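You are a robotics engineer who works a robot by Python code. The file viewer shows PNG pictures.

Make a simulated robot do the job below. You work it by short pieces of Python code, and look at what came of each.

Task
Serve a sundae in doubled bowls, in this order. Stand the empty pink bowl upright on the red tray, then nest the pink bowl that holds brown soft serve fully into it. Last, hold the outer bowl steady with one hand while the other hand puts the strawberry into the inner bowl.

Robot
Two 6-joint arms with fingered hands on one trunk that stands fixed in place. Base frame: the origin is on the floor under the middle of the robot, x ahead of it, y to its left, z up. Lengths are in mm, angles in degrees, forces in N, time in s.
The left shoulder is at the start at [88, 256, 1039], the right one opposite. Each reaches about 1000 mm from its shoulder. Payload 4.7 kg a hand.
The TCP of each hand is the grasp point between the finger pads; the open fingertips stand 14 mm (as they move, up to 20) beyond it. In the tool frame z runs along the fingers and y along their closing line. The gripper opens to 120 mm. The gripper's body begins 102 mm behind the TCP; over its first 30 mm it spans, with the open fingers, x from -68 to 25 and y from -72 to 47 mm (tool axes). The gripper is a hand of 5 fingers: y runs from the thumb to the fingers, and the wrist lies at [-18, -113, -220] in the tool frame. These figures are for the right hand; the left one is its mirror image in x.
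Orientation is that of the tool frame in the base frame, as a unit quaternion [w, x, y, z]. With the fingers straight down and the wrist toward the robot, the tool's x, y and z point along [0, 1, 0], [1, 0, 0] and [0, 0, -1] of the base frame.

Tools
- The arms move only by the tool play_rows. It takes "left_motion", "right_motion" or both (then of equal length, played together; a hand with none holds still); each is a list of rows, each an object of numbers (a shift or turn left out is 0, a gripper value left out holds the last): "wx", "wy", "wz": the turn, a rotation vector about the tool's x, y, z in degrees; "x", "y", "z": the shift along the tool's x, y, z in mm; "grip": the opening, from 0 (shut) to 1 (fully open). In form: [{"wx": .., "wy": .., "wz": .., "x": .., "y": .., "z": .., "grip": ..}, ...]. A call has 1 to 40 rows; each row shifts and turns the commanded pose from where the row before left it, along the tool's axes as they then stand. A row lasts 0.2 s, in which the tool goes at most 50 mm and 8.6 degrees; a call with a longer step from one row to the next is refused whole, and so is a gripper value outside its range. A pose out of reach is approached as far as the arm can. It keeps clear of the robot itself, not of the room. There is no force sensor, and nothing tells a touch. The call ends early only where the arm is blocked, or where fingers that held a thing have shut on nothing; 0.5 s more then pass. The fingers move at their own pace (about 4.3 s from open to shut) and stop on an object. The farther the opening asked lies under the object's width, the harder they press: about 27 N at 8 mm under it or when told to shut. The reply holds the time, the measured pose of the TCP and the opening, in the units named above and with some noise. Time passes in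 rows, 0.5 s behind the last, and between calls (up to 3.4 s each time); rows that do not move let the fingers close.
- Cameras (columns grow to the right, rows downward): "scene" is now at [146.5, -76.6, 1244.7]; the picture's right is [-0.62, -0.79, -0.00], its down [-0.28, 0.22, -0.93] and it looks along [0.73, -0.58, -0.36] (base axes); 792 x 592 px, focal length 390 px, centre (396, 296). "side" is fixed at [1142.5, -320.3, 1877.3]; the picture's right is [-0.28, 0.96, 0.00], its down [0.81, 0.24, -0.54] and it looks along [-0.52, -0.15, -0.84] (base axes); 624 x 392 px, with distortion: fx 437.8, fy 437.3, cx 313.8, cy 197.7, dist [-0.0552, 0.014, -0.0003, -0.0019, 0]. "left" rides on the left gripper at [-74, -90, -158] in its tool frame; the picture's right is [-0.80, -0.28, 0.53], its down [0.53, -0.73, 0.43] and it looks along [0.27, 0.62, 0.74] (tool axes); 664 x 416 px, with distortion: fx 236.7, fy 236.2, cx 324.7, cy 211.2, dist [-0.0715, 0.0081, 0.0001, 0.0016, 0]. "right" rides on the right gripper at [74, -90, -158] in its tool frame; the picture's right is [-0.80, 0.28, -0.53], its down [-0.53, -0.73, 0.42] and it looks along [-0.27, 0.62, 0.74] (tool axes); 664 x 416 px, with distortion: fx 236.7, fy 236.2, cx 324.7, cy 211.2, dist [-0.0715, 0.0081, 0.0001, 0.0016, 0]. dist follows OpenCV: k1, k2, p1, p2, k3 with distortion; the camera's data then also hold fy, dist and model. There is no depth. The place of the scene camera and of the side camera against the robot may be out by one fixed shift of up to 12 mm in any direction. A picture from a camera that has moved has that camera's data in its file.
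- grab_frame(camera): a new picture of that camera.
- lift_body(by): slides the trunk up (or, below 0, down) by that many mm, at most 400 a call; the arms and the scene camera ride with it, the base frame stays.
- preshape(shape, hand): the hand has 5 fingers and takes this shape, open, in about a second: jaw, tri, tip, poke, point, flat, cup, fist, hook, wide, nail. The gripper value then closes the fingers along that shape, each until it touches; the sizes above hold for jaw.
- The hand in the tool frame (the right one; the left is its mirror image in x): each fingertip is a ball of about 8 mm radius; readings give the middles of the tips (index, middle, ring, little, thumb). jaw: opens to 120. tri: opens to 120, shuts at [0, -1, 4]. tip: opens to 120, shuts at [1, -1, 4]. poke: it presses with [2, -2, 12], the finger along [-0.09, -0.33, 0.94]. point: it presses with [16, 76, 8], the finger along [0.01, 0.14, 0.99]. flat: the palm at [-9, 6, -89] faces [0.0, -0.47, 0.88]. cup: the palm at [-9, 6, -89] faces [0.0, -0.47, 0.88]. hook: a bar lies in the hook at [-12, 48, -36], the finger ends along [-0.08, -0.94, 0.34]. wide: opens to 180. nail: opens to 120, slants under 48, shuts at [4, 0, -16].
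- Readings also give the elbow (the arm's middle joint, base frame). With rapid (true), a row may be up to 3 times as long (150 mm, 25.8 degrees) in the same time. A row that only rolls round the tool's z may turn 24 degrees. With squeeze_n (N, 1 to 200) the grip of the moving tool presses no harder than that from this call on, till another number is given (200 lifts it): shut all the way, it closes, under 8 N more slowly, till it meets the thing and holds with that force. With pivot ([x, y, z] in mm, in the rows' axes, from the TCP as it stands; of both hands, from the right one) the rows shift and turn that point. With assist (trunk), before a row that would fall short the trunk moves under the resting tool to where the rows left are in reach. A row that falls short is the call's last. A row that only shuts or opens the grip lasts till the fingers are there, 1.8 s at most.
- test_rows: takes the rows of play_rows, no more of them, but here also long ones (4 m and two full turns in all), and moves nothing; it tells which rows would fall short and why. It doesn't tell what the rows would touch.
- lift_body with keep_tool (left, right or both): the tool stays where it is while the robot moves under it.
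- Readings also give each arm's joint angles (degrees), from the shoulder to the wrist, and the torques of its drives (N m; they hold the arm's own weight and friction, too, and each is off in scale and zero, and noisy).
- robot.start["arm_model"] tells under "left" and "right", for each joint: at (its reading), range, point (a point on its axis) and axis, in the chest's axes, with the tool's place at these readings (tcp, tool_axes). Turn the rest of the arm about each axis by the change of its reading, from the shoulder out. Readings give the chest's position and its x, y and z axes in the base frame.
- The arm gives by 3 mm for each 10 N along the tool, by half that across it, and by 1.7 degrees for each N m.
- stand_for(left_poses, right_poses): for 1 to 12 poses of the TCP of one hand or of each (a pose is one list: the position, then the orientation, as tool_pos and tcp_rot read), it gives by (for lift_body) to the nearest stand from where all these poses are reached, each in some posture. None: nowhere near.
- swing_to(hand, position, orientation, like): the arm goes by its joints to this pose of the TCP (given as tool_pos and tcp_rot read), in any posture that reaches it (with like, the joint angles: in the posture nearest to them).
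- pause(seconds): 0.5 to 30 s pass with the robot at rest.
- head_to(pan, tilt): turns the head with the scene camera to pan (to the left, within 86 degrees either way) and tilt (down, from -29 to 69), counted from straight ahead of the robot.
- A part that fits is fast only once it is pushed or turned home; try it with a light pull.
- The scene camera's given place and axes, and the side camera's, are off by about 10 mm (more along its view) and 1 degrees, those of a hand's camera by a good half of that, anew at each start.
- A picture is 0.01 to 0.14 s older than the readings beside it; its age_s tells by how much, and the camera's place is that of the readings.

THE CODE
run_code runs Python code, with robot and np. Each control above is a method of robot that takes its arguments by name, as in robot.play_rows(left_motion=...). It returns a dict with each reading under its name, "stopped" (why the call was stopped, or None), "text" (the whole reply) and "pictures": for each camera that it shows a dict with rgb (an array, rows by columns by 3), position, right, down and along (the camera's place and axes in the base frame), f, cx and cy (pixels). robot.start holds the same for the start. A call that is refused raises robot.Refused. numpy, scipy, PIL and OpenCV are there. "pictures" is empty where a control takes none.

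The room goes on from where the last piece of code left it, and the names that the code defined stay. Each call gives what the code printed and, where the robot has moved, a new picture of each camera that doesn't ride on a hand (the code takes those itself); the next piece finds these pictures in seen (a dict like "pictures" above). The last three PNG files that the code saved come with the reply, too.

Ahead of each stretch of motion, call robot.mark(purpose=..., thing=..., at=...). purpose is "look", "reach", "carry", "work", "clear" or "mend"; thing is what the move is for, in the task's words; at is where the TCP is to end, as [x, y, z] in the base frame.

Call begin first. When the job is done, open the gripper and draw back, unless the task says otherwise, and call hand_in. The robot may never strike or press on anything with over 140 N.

Request:
begin()

```text
The code runs in /workdir/runs/start0.
clock: 0.0
left_tool_pos: [663.9, -126.2, 1275.7]
left_tcp_rot: [0.0, 0.707, 0.707, 0.0]
left_width: 119.5
left_shape: jaw
left_fingertips: [[-7.0, 68.4, 3.9], [12.9, 67.4, 5.0], [32.6, 69.0, -0.5], [50.8, 67.1, -21.9], [0.2, -69.0, 2.5]]
left_joint angles: [126.0, 0.4, 0.0, 31.1, 13.6, -114.2, 33.5]
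left_joint torques: [22.89, 18.02, 0.1, 6.4, -0.14, 0.85, -0.13]
left_elbow: [400.8, 56.9, 1255.5]
right_tool_pos: [297.2, -417.0, 1186.6]
right_tcp_rot: [-0.002, 0.707, 0.707, 0.0]
right_width: 119.5
right_shape: jaw
right_fingertips: [[7.0, 68.0, 3.9], [-12.7, 67.6, 5.3], [-33.0, 68.5, 0.2], [-51.7, 66.9, -21.6], [-0.1, -68.4, 3.3]]
right_joint angles: [60.8, 123.2, 0.0, 120.7, 126.8, -94.4, 42.1]
right_joint torques: [1.8, 8.52, -0.33, -6.04, -0.88, 0.96, -0.07]
right_elbow: [2.7, -629.9, 1218.7]
trunk travel left (down, up): [-481.0, 459.0]
chest position: [3.4, -2.6, 1003.2]
chest axes: [[1.0, 0.0002, -0.0029], [-0.0002, 1.0, 0.0027], [0.0029, -0.0027, 1.0]]
head pan, tilt: [-38.2, 20.9]
at 0 s; pictures: scene, side
```

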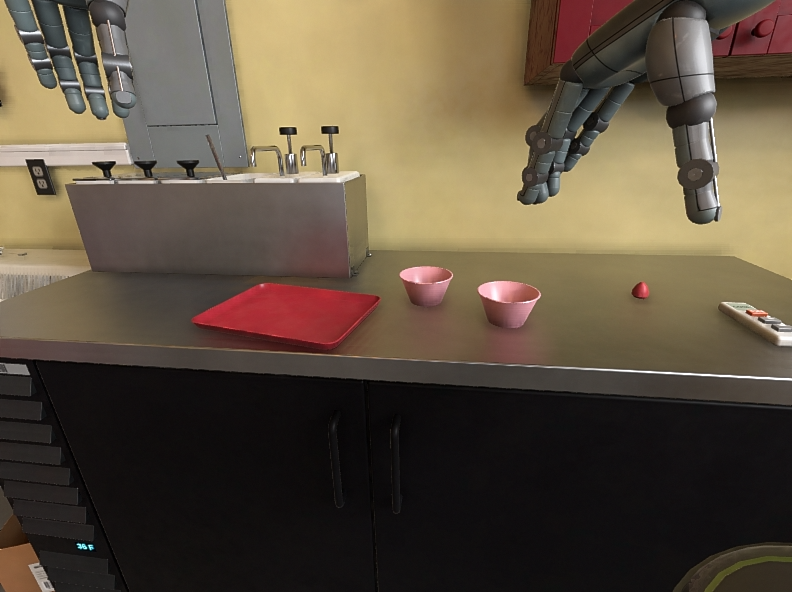

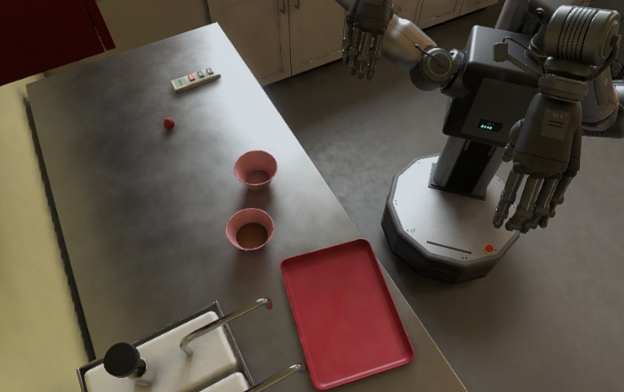

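```python
import json, cv2
from PIL import Image
s=robot.start
print(s.keys())
for k,v in s.items():
    if k not in('pictures','text'): print(k,v)
for c,p in s['pictures'].items():
    print(c,{k:v for k,v in p.items() if k!='rgb'})
def zoom(p,box,sc,name):
    im=Image.fromarray(p['rgb']).crop(box); im=im.resize((im.width*sc,im.height*sc),Image.BICUBIC); im.save(name)
zoom(s['pictures']['scene'],(380,240,680,350),5,'a.png')
zoom(s['pictures']['side'],(140,100,330,270),6,'b.png')
print([m for m in dir(robot) if not m.startswith('_')])
```

```text
dict_keys(['stopped', 'text', 'clock', 'left_tool_pos', 'left_tcp_rot', 'left_width', 'left_shape', 'left_fingertips', 'left_joint angles', 'left_joint torques', 'left_elbow', 'right_tool_pos', 'right_tcp_rot', 'right_width', 'right_shape', 'right_fingertips', 'right_joint angles', 'right_joint torques', 'right_elbow', 'trunk travel left (down, up)', 'chest position', 'chest axes', 'head pan, tilt', 'pictures', 'arm_model'])
stopped None
clock 0.0
left_tool_pos [663.9, -126.2, 1275.7]
left_tcp_rot [0.0, 0.707, 0.707, 0.0]
left_width 119.5
left_shape jaw
left_fingertips [[-7.0, 68.4, 3.9], [12.9, 67.4, 5.0], [32.6, 69.0, -0.5], [50.8, 67.1, -21.9], [0.2, -69.0, 2.5]]
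left_joint angles [126.0, 0.4, 0.0, 31.1, 13.6, -114.2, 33.5]
left_joint torques [22.89, 18.02, 0.1, 6.4, -0.14, 0.85, -0.13]
left_elbow [400.8, 56.9, 1255.5]
right_tool_pos [297.2, -417.0, 1186.6]
right_tcp_rot [-0.002, 0.707, 0.707, 0.0]
right_width 119.5
right_shape jaw
right_fingertips [[7.0, 68.0, 3.9], [-12.7, 67.6, 5.3], [-33.0, 68.5, 0.2], [-51.7, 66.9, -21.6], [-0.1, -68.4, 3.3]]
right_joint angles [60.8, 123.2, 0.0, 120.7, 126.8, -94.4, 42.1]
right_joint torques [1.8, 8.52, -0.33, -6.04, -0.88, 0.96, -0.07]
right_elbow [2.7, -629.9, 1218.7]
trunk travel left (down, up) [-481.0, 459.0]
chest position [3.4, -2.6, 1003.2]
chest axes [[1.0, 0.0002, -0.0029], [-0.0002, 1.0, 0.0027], [0.0029, -0.0027, 1.0]]
head pan, tilt [-38.2, 20.9]
arm_model {'left': {'at': [126.0, 0.41, 0.0, 31.11, 13.63, -114.2, 33.49], 'range': [[-66.0, 170.0], [-23.0, 147.0], [0.0, 0.0], [2.0, 144.0], [-164.0, 164.0], [-115.0, 115.0], [-172.0, 172.0]], 'point': [[67.1, 194.0, 0.0], [85.1, 259.2, 33.7], [184.1, 202.7, 92.1], [396.1, 63.3, 253.3], [462.7, 10.3, 321.9], [541.9, -100.5, 496.8], [575.2, -100.7, 453.0]], 'axis': [[0.0008, -0.9561, -0.2929], [-0.59, -0.237, 0.7719], [0.0, 0.0, 0.0], [-0.2323, -0.8658, -0.4433], [-0.3573, 0.4999, -0.789], [-0.4388, -0.8355, -0.3306], [-0.6056, 0.0031, 0.7958]], 'slides': [False, False, False, False, False, False, False], 'tcp': [656.4, -119.2, 277.1], 'tool_axes': [[-0.0004, 1.0, -0.0042], [1.0, 0.0004, 0.0047], [0.0047, -0.0042, -1.0]]}, 'right': {'at': [60.77, 123.23, 0.0, 120.65, 126.75, -94.43, 42.12], 'range': [[-66.0, 170.0], [-23.0, 147.0], [0.0, 0.0], [2.0, 144.0], [-164.0, 164.0], [-115.0, 115.0], [-172.0, 172.0]], 'point': [[67.1, -188.5, 1.0], [86.6, -260.7, 12.2], [55.5, -373.0, 65.3], [-1.2, -626.8, 216.2], [56.6, -576.9, 294.4], [176.7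, -428.1, 406.7], [210.0, -428.3, 362.9]], 'axis': [[-0.0009, -0.9545, 0.2981], [-0.486, -0.2601, -0.8344], [0.0, 0.0, 0.0], [-0.8397, 0.4037, 0.3632], [0.5416, 0.671, 0.5064], [0.534, -0.7399, 0.4093], [0.6056, -0.0032, -0.7958]], 'slides': [False, False, False, False, False, False, False], 'tcp': [291.1, -411.2, 186.8], 'tool_axes': [[-0.0004, 1.0, -0.0043], [1.0, 0.0004, 0.0047], [0.0047, -0.0043, -1.0]]}}
scene {'position': array([ 146.5,  -76.6, 1244.7]), 'right': array([-6.188e-01, -7.856e-01, -3.000e-04]), 'down': array([-0.2832,  0.2235, -0.9327]), 'along': array([ 0.7327, -0.577 , -0.3608]), 'f': 389.7, 'cx': 396.0, 'cy': 296.0, 'age_s': 0.113}
right {'position': array([ 207.6, -344.6, 1347. ]), 'right': array([ 0.2794, -0.803 ,  0.5265]), 'down': array([-0.7325, -0.5327, -0.4239]), 'along': array([ 0.6208, -0.2671, -0.737 ]), 'f': 236.7, 'cx': 324.7, 'cy': 211.2, 'fy': 236.2, 'dist': array([-0.0715,  0.0081,  0.0001,  0.0016,  0.    ]), 'model': 'radial', 'age_s': 0.111}
left {'position': array([ 572.6, -201. , 1434.7]), 'right': array([-0.2788, -0.8034, -0.5262]), 'down': array([-0.7336,  0.5318, -0.4232]), 'along': array([ 0.6197,  0.268 , -0.7376]), 'f': 236.7, 'cx': 324.7, 'cy': 211.2, 'fy': 236.2, 'dist': array([-0.0715,  0.0081,  0.0001,  0.0016,  0.    ]), 'model': 'radial', 'age_s': 0.132}
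side {'position': array([1142.5, -320.3, 1877.3]), 'right': array([-0.2814,  0.9596,  0.    ]), 'down': array([ 0.8061,  0.2364, -0.5425]), 'along': array([-0.5206, -0.1526, -0.84  ]), 'f': 437.8, 'cx': 313.8, 'cy': 197.7, 'fy': 437.3, 'dist': array([-0.0552,  0.014 , -0.0003, -0.0019,  0.    ]), 'model': 'radial', 'age_s': 0.127}
['Refused', 'start']
at 0 s; pictures: a.png, b.png
```

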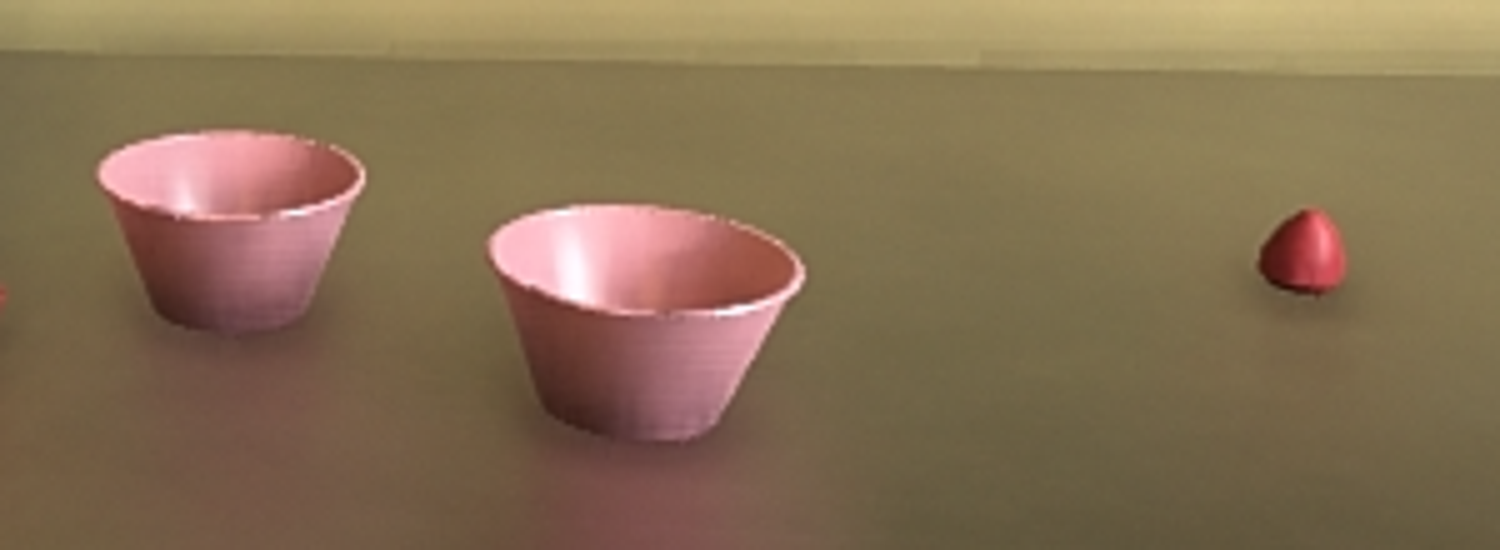

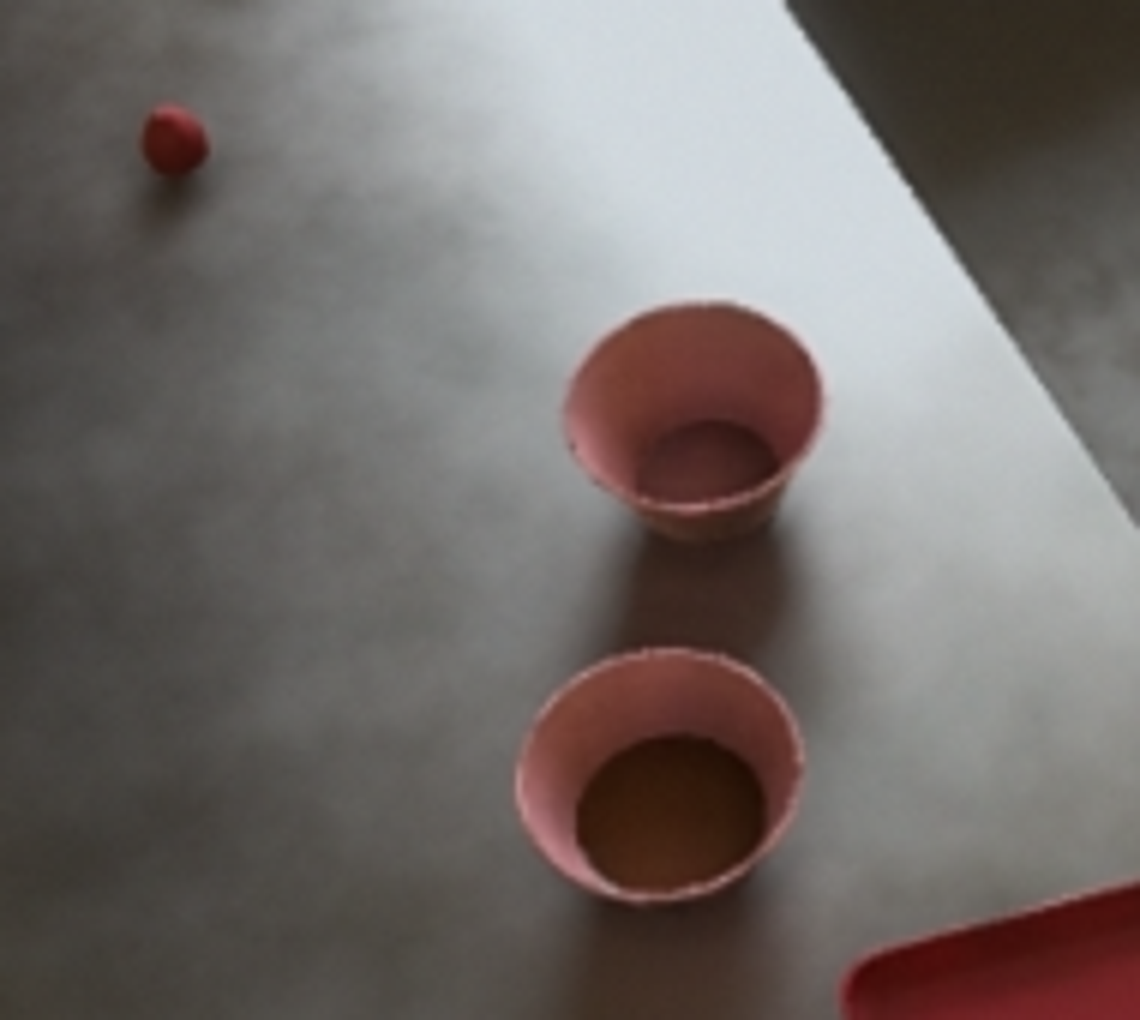

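```python
from scipy.spatial.transform import Rotation as Rot
from scipy.optimize import least_squares
P0=s['pictures']
def Kd(p):
    K=np.array([[p['f'],0,p['cx']],[0,p.get('fy',p['f']),p['cy']],[0,0,1.]]); d=np.array(p.get('dist',np.zeros(5)),float); return K,d
def RC(p):
    M=np.array([p['right'],p['down'],p['along']],float).T
    u,_,vt=np.linalg.svd(M); return u@vt
def ray(p,uv):
    K,d=Kd(p); n=cv2.undistortPoints(np.array([[uv]],float),K,d)[0,0]
    v=RC(p)@np.array([n[0],n[1],1]); return np.array(p['position'],float),v/np.linalg.norm(v)
def proj(p,X):
    K,d=Kd(p); X=np.atleast_2d(X).astype(float); c=(X-np.array(p['position']))@RC(p)
    return cv2.projectPoints(c,np.zeros(3),np.zeros(3),K,d)[0][:,0]
def tri(obs):
    A=np.zeros((3,3));b=np.zeros(3);rs=[ray(p,uv) for p,uv in obs]
    for o,v in rs:
        M=np.eye(3)-np.outer(v,v);A+=M;b+=M@o
    X=np.linalg.solve(A,b)
    return X,[round(float(np.linalg.norm(np.cross(X-o,v))),1) for o,v in rs]
def onz(p,uv,z):
    o,v=ray(p,uv); return o+v*(z-o[2])/v[2]
sc,sd=P0['scene'],P0['side']
def A(x,y): return (380+x/5-.5,240+y/5-.5)
def B(x,y): return (140+x/6-.5,100+y/6-.5)
print('straw',tri([(sc,A(1304,255)),(sd,B(175,142))]))
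print('empty',tri([(sc,A(646,260)),(sd,B(695,405))]))
print('full',tri([(sc,A(231,175)),(sd,B(661,775))]))
print('tray',tri([(sc,(329,347)),(sd,(366,239))]),tri([(sc,(192,320)),(sd,(414,360))]),tri([(sc,(381,297)),(sd,(280,262))]),tri([(sc,(263,283)),(sd,(317,390))]))
print('corner',tri([(sc,(733,256)),(sd,(27,83))]))
zoom(P0['left'],(0,0,664,416),2,'a.png');zoom(P0['right'],(0,0,664,416),2,'b.png')
```

```text
straw (array([ 437.61815896, -959.68810308,  953.56960749]), [5.6, 5.6])
empty (array([ 545.23994732, -650.37996064,  993.41003185]), [2.7, 2.7])
full (array([ 715.77323806, -600.81300694,  992.94050724]), [2.4, 2.4])
tray (array([ 643.74605904, -334.72239478,  945.37521038]), [2.1, 2.1]) (array([ 889.41350146, -182.03649085,  946.40049328]), [3.2, 3.2]) (array([ 758.10163407, -515.85572479,  950.487134  ]), [2.4, 2.4]) (array([1000.59266646, -357.24278878,  949.51135887]), [2.7, 2.7])
corner (array([  399.4996893 , -1477.68182407,   947.76580556]), [7.6, 7.6])
at 0 s; pictures: a.png, b.png
```

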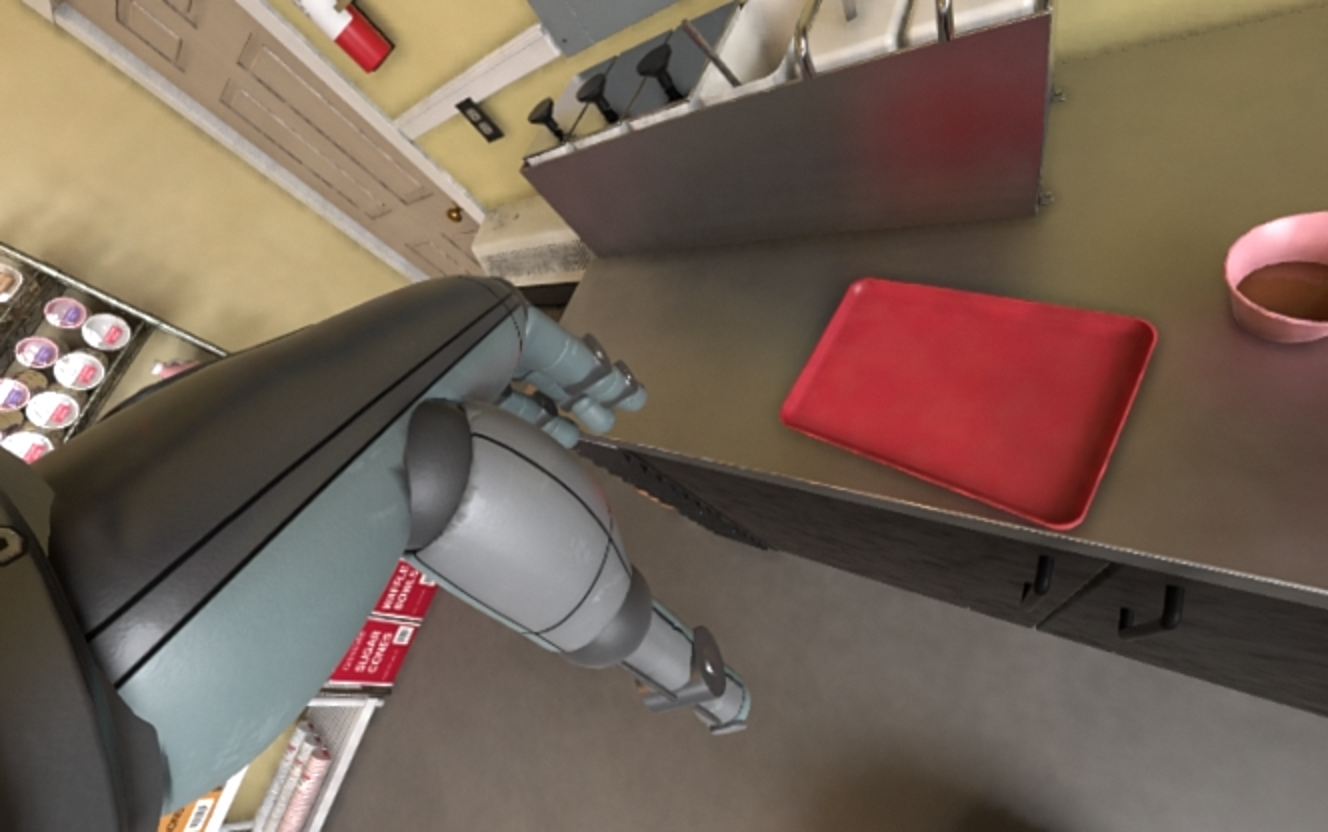

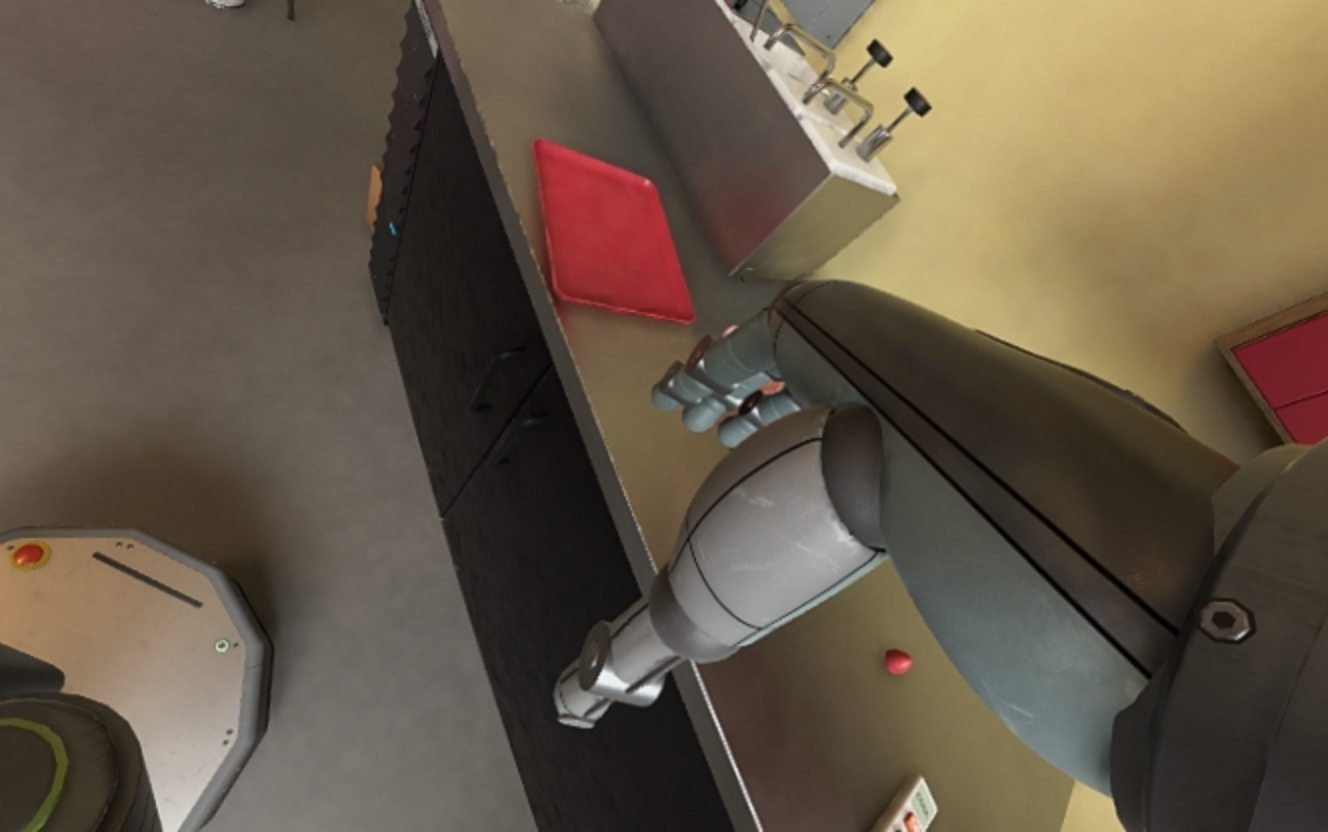

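```python
def grab(c,n=4):
    ps=[robot.grab_frame(camera=c)['pictures'][c] for i in range(n)]
    p=dict(ps[-1]); p['rgb']=np.mean([q['rgb'].astype(float) for q in ps],0).round().astype(np.uint8)
    for k in('position','right','down','along'): p[k]=np.mean([q[k] for q in ps],0)
    return p
G0={c:grab(c) for c in('scene','side','left','right')}
for c in G0: print(c,G0[c]['position'],G0[c]['along'])
from PIL import ImageDraw
def zg(p,box,sc,name,step=20,pts=None,gamma=1):
    a=p['rgb']
    if gamma!=1: a=(255*(a/255.)**gamma).astype(np.uint8)
    im=Image.fromarray(a).crop(box); im=im.resize((im.width*sc,im.height*sc),Image.BICUBIC)
    d=ImageDraw.Draw(im)
    if step:
        for x in range(-(-box[0]//step)*step,box[2],step):
            X=(x-box[0]+.5)*sc; d.line([(X,0),(X,8)],fill='yellow'); d.text((X+2,8),str(x),fill='yellow')
        for y in range(-(-box[1]//step)*step,box[3],step):
            Y=(y-box[1]+.5)*sc; d.line([(0,Y),(8,Y)],fill='yellow'); d.text((10,Y),str(y),fill='yellow')
    if pts is not None:
        for u,v in pts:
            X=(u-box[0]+.5)*sc;Y=(v-box[1]+.5)*sc; d.ellipse([X-1,Y-1,X+1,Y+1],fill='cyan')
    im.save(name)
zg(G0['scene'],(170,110,410,360),5,'a.png')
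zg(G0['side'],(60,220,440,392),4,'b.png')
zg(G0['right'],(240,0,480,180),6,'c.png')
```

```text
scene [ 146.5  -76.6 1244.7] [ 0.7327 -0.577  -0.3608]
side [1142.5 -320.3 1877.3] [-0.5206 -0.1526 -0.84  ]
left [ 572.6 -201.  1434.7] [ 0.6197  0.268  -0.7376]
right [ 207.6 -344.6 1347. ] [ 0.6208 -0.2671 -0.737 ]
at 0 s; pictures: a.png, b.png, c.png
```

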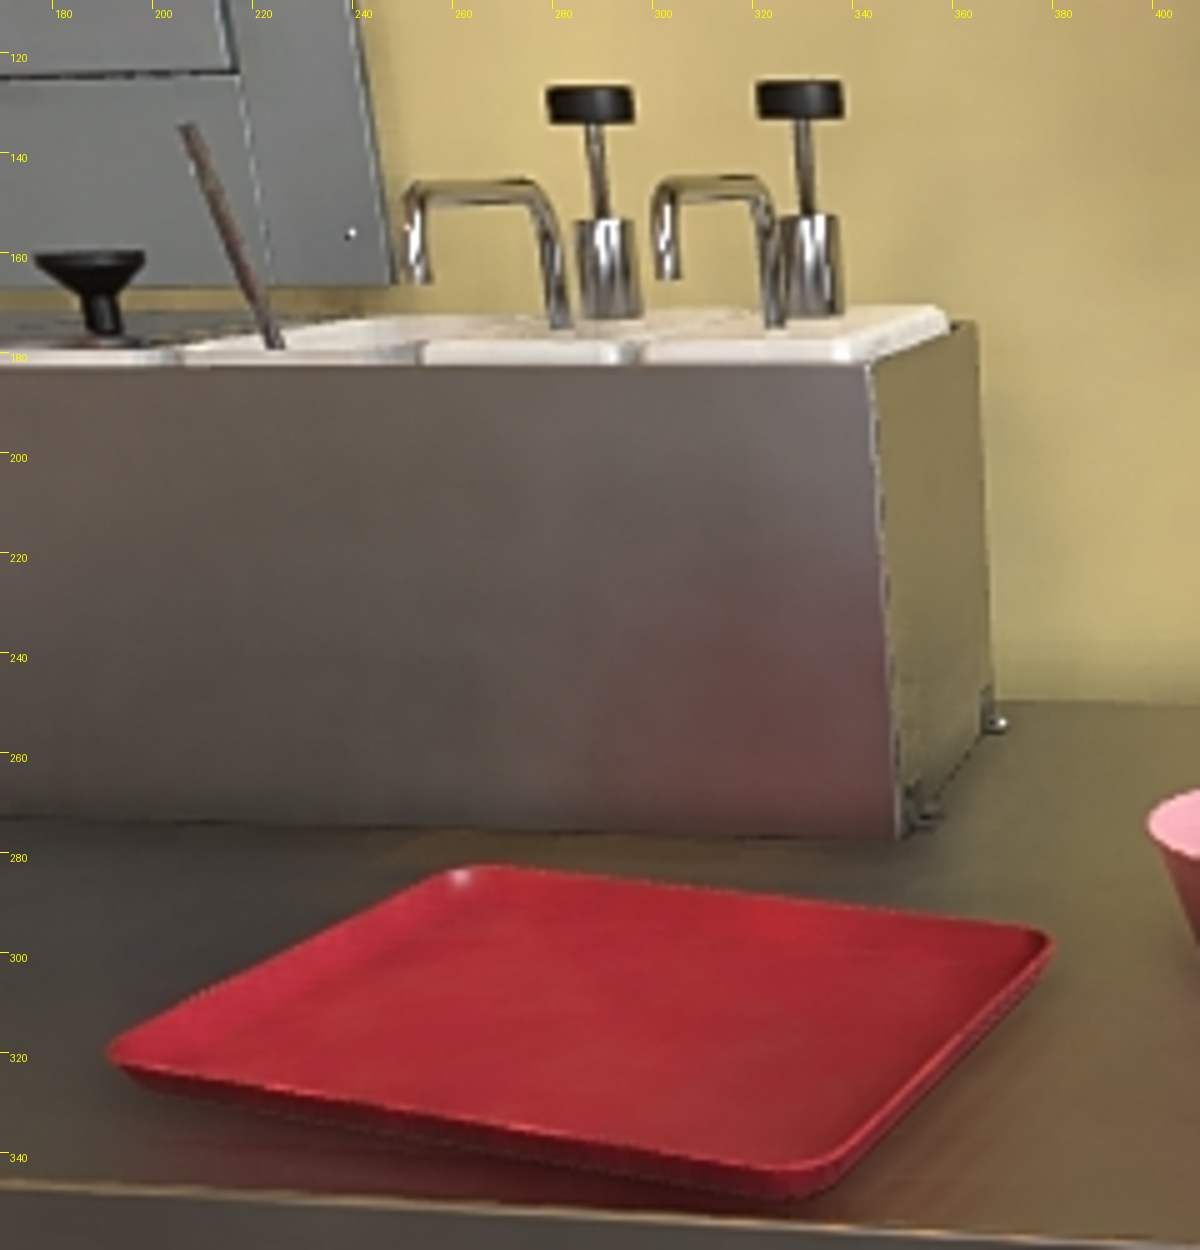

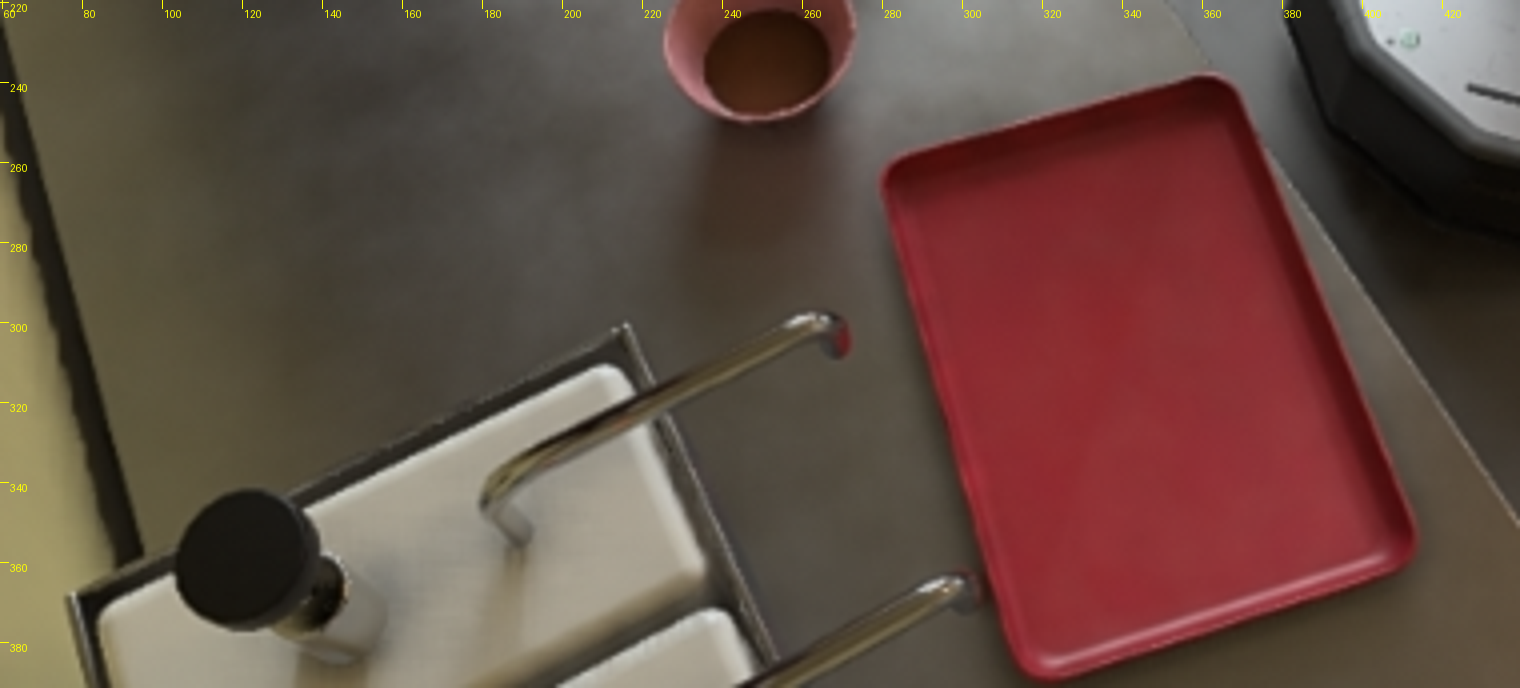

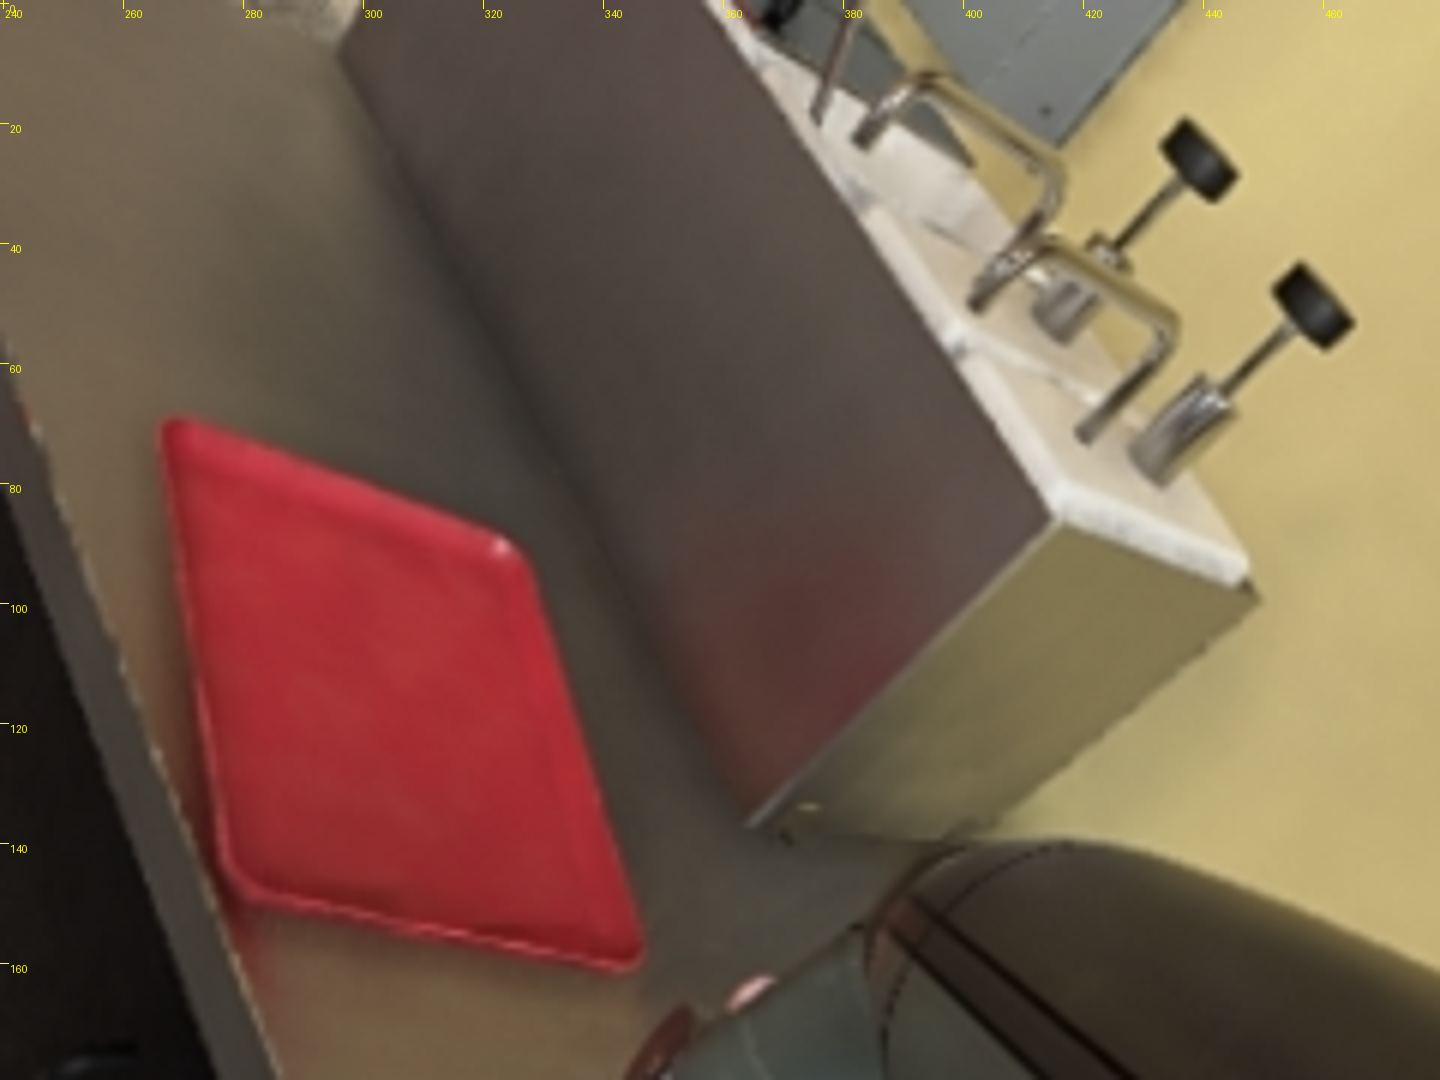

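```python
zg(G0['left'],(380,0,664,280),5,'a.png')
zg(G0['right'],(400,300,520,416),8,'b.png')
zg(G0['scene'],(0,0,260,290),4,'c.png')
```

```text
at 0 s; pictures: a.png, b.png, c.png
```

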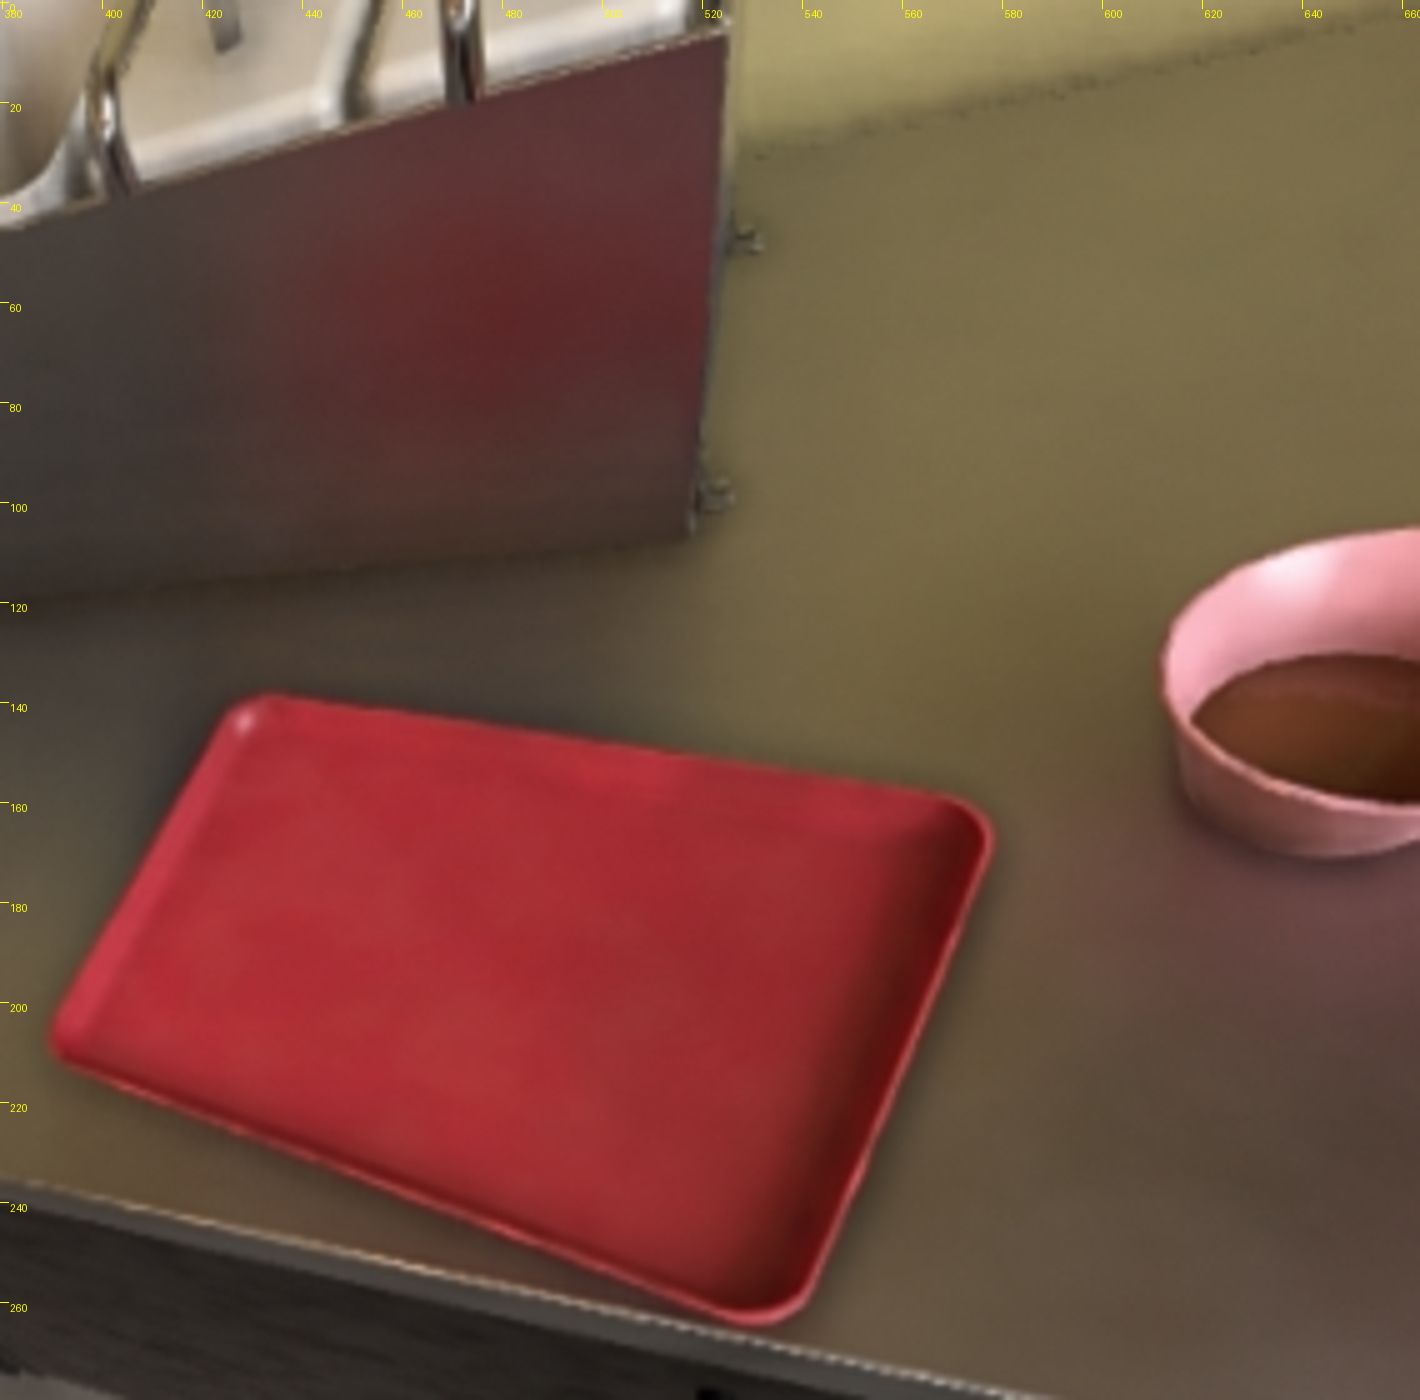

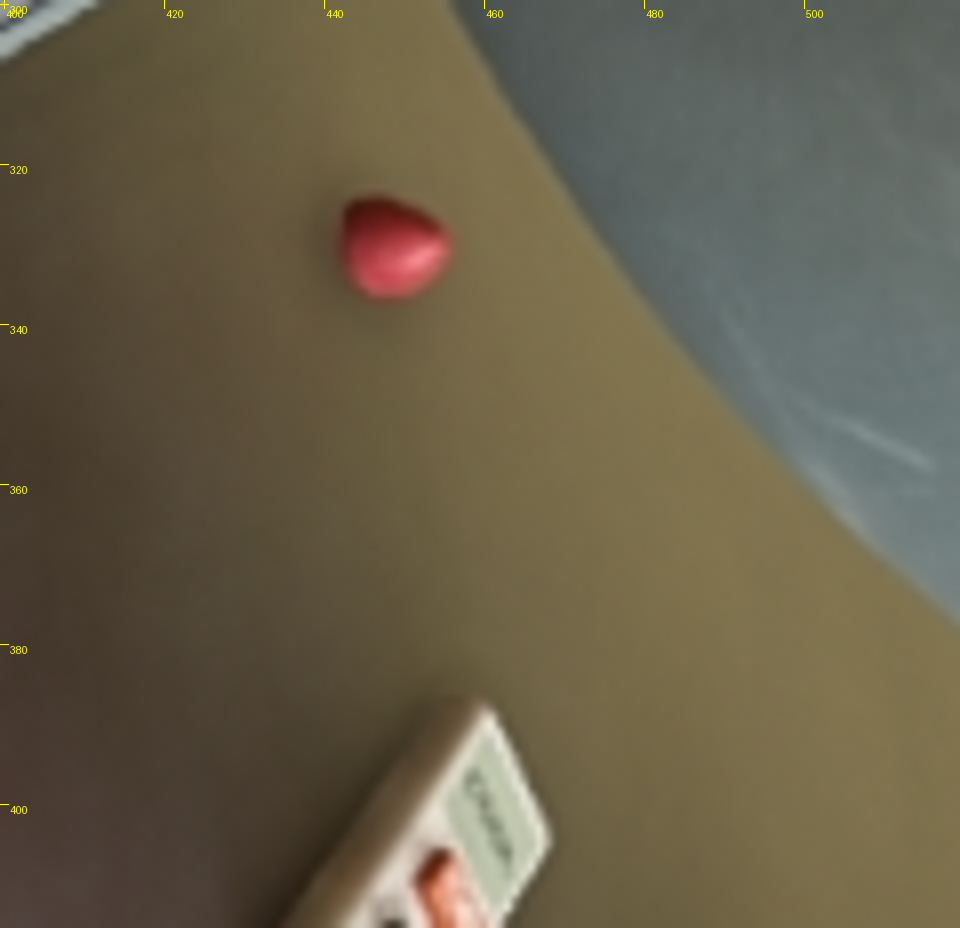

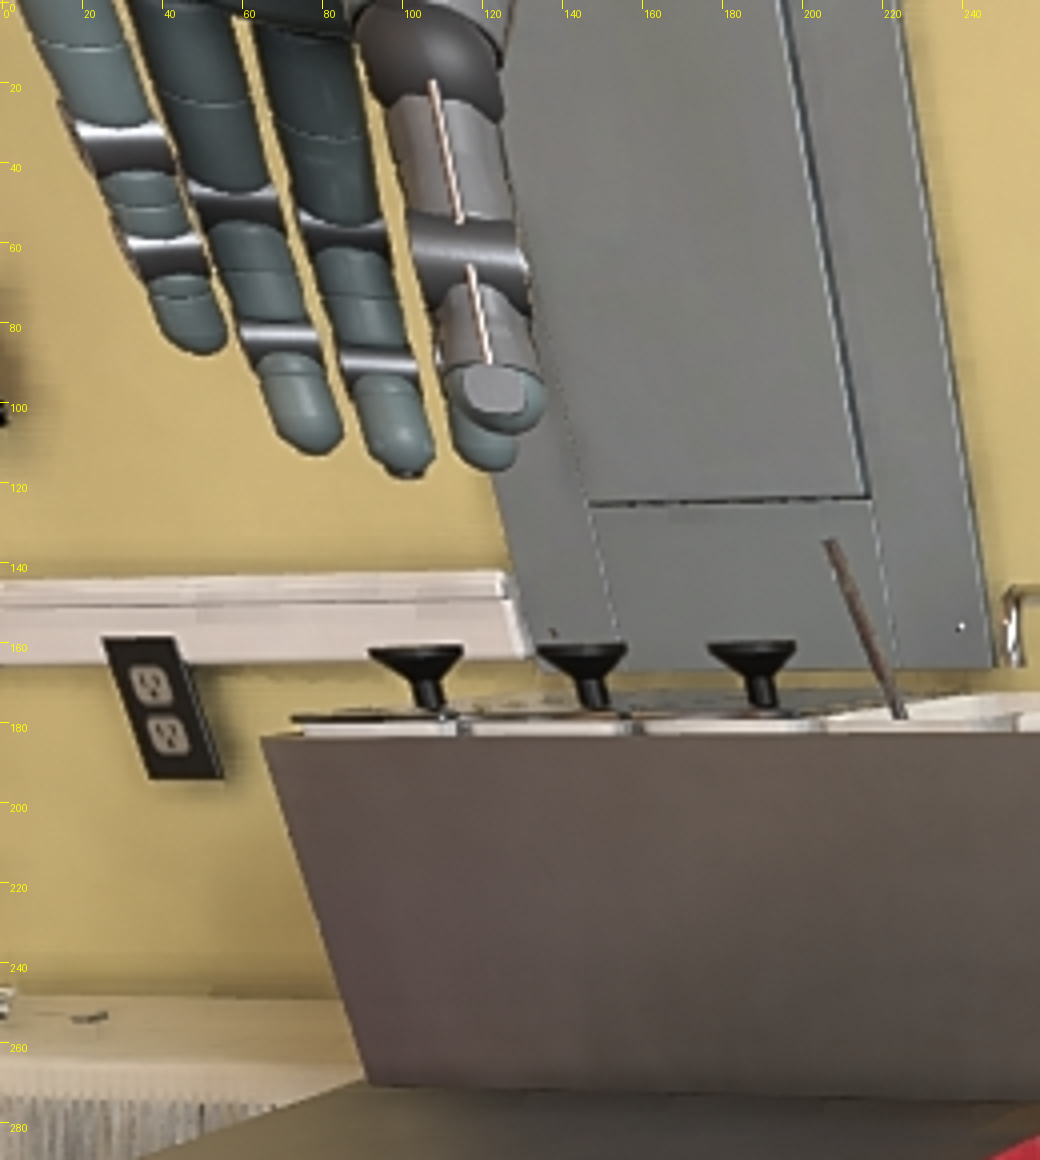

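```python
def Rq(q): return Rot.from_quat([q[1],q[2],q[3],q[0]]).as_matrix()
def qR(R):
    q=Rot.from_matrix(R).as_quat(); return [float(q[3]),float(q[0]),float(q[1]),float(q[2])]
def tips(r,h): return np.array(r[h+'_tool_pos'])+np.array(r[h+'_fingertips'])@Rq(r[h+'_tcp_rot']).T
TT=np.vstack([tips(s,'left'),tips(s,'right')])
for c in G0: print(c,proj(G0[c],TT).round(1).tolist())
zg(G0['scene'],(490,90,740,240),6,'a.png',pts=proj(G0['scene'],TT))
zg(G0['side'],(320,20,580,250),5,'b.png',pts=proj(G0['side'],TT),gamma=.6)
zg(G0['left'],(240,150,400,380),5,'c1.png',pts=proj(G0['left'],TT[:5]))
zg(G0['right'],(260,150,420,380),5,'c2.png',pts=proj(G0['right'],TT[5:]))
def cat(ns,out):
    ims=[Image.open(n) for n in ns]; W=sum(i.width for i in ims);H=max(i.height for i in ims)
    o=Image.new('RGB',(W,H));x=0
    for i in ims:o.paste(i,(x,0));x+=i.width
    import os
    for n in ns: os.remove(n)
    o.save(out)
cat(['c1.png','c2.png'],'c.png')
```

```text
scene [[121.9, 120.3], [101.2, 120.7], [77.9, 114.6], [50.1, 91.3], [127.8, 111.0], [527.5, 214.5], [539.4, 214.0], [550.7, 206.8], [565.3, 183.8], [698.7, 236.9]]
side [[497.7, 223.9], [509.9, 226.7], [523.6, 228.9], [541.1, 224.0], [506.6, 159.3], [371.4, 80.1], [363.0, 78.8], [354.5, 75.6], [347.4, 66.2], [380.1, 42.9]]
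left [[311.5, 199.1], [297.0, 210.8], [278.9, 217.5], [251.2, 219.9], [352.7, 349.4], [2431979446980.3, 1000337539060.2], [-74596191625.2, -27419846368.6], [-97464931.8, -31183134.2], [-452523.8, -122408.6], [-6483.5, -3915.7]]
right [[285.0, -88.2], [273.8, -96.8], [264.8, -110.9], [258.9, -141.0], [233.6, -107.9], [334.7, 200.3], [349.0, 211.7], [367.3, 219.4], [395.7, 221.7], [291.8, 350.0]]
at 0 s; pictures: a.png, b.png, c.png
```

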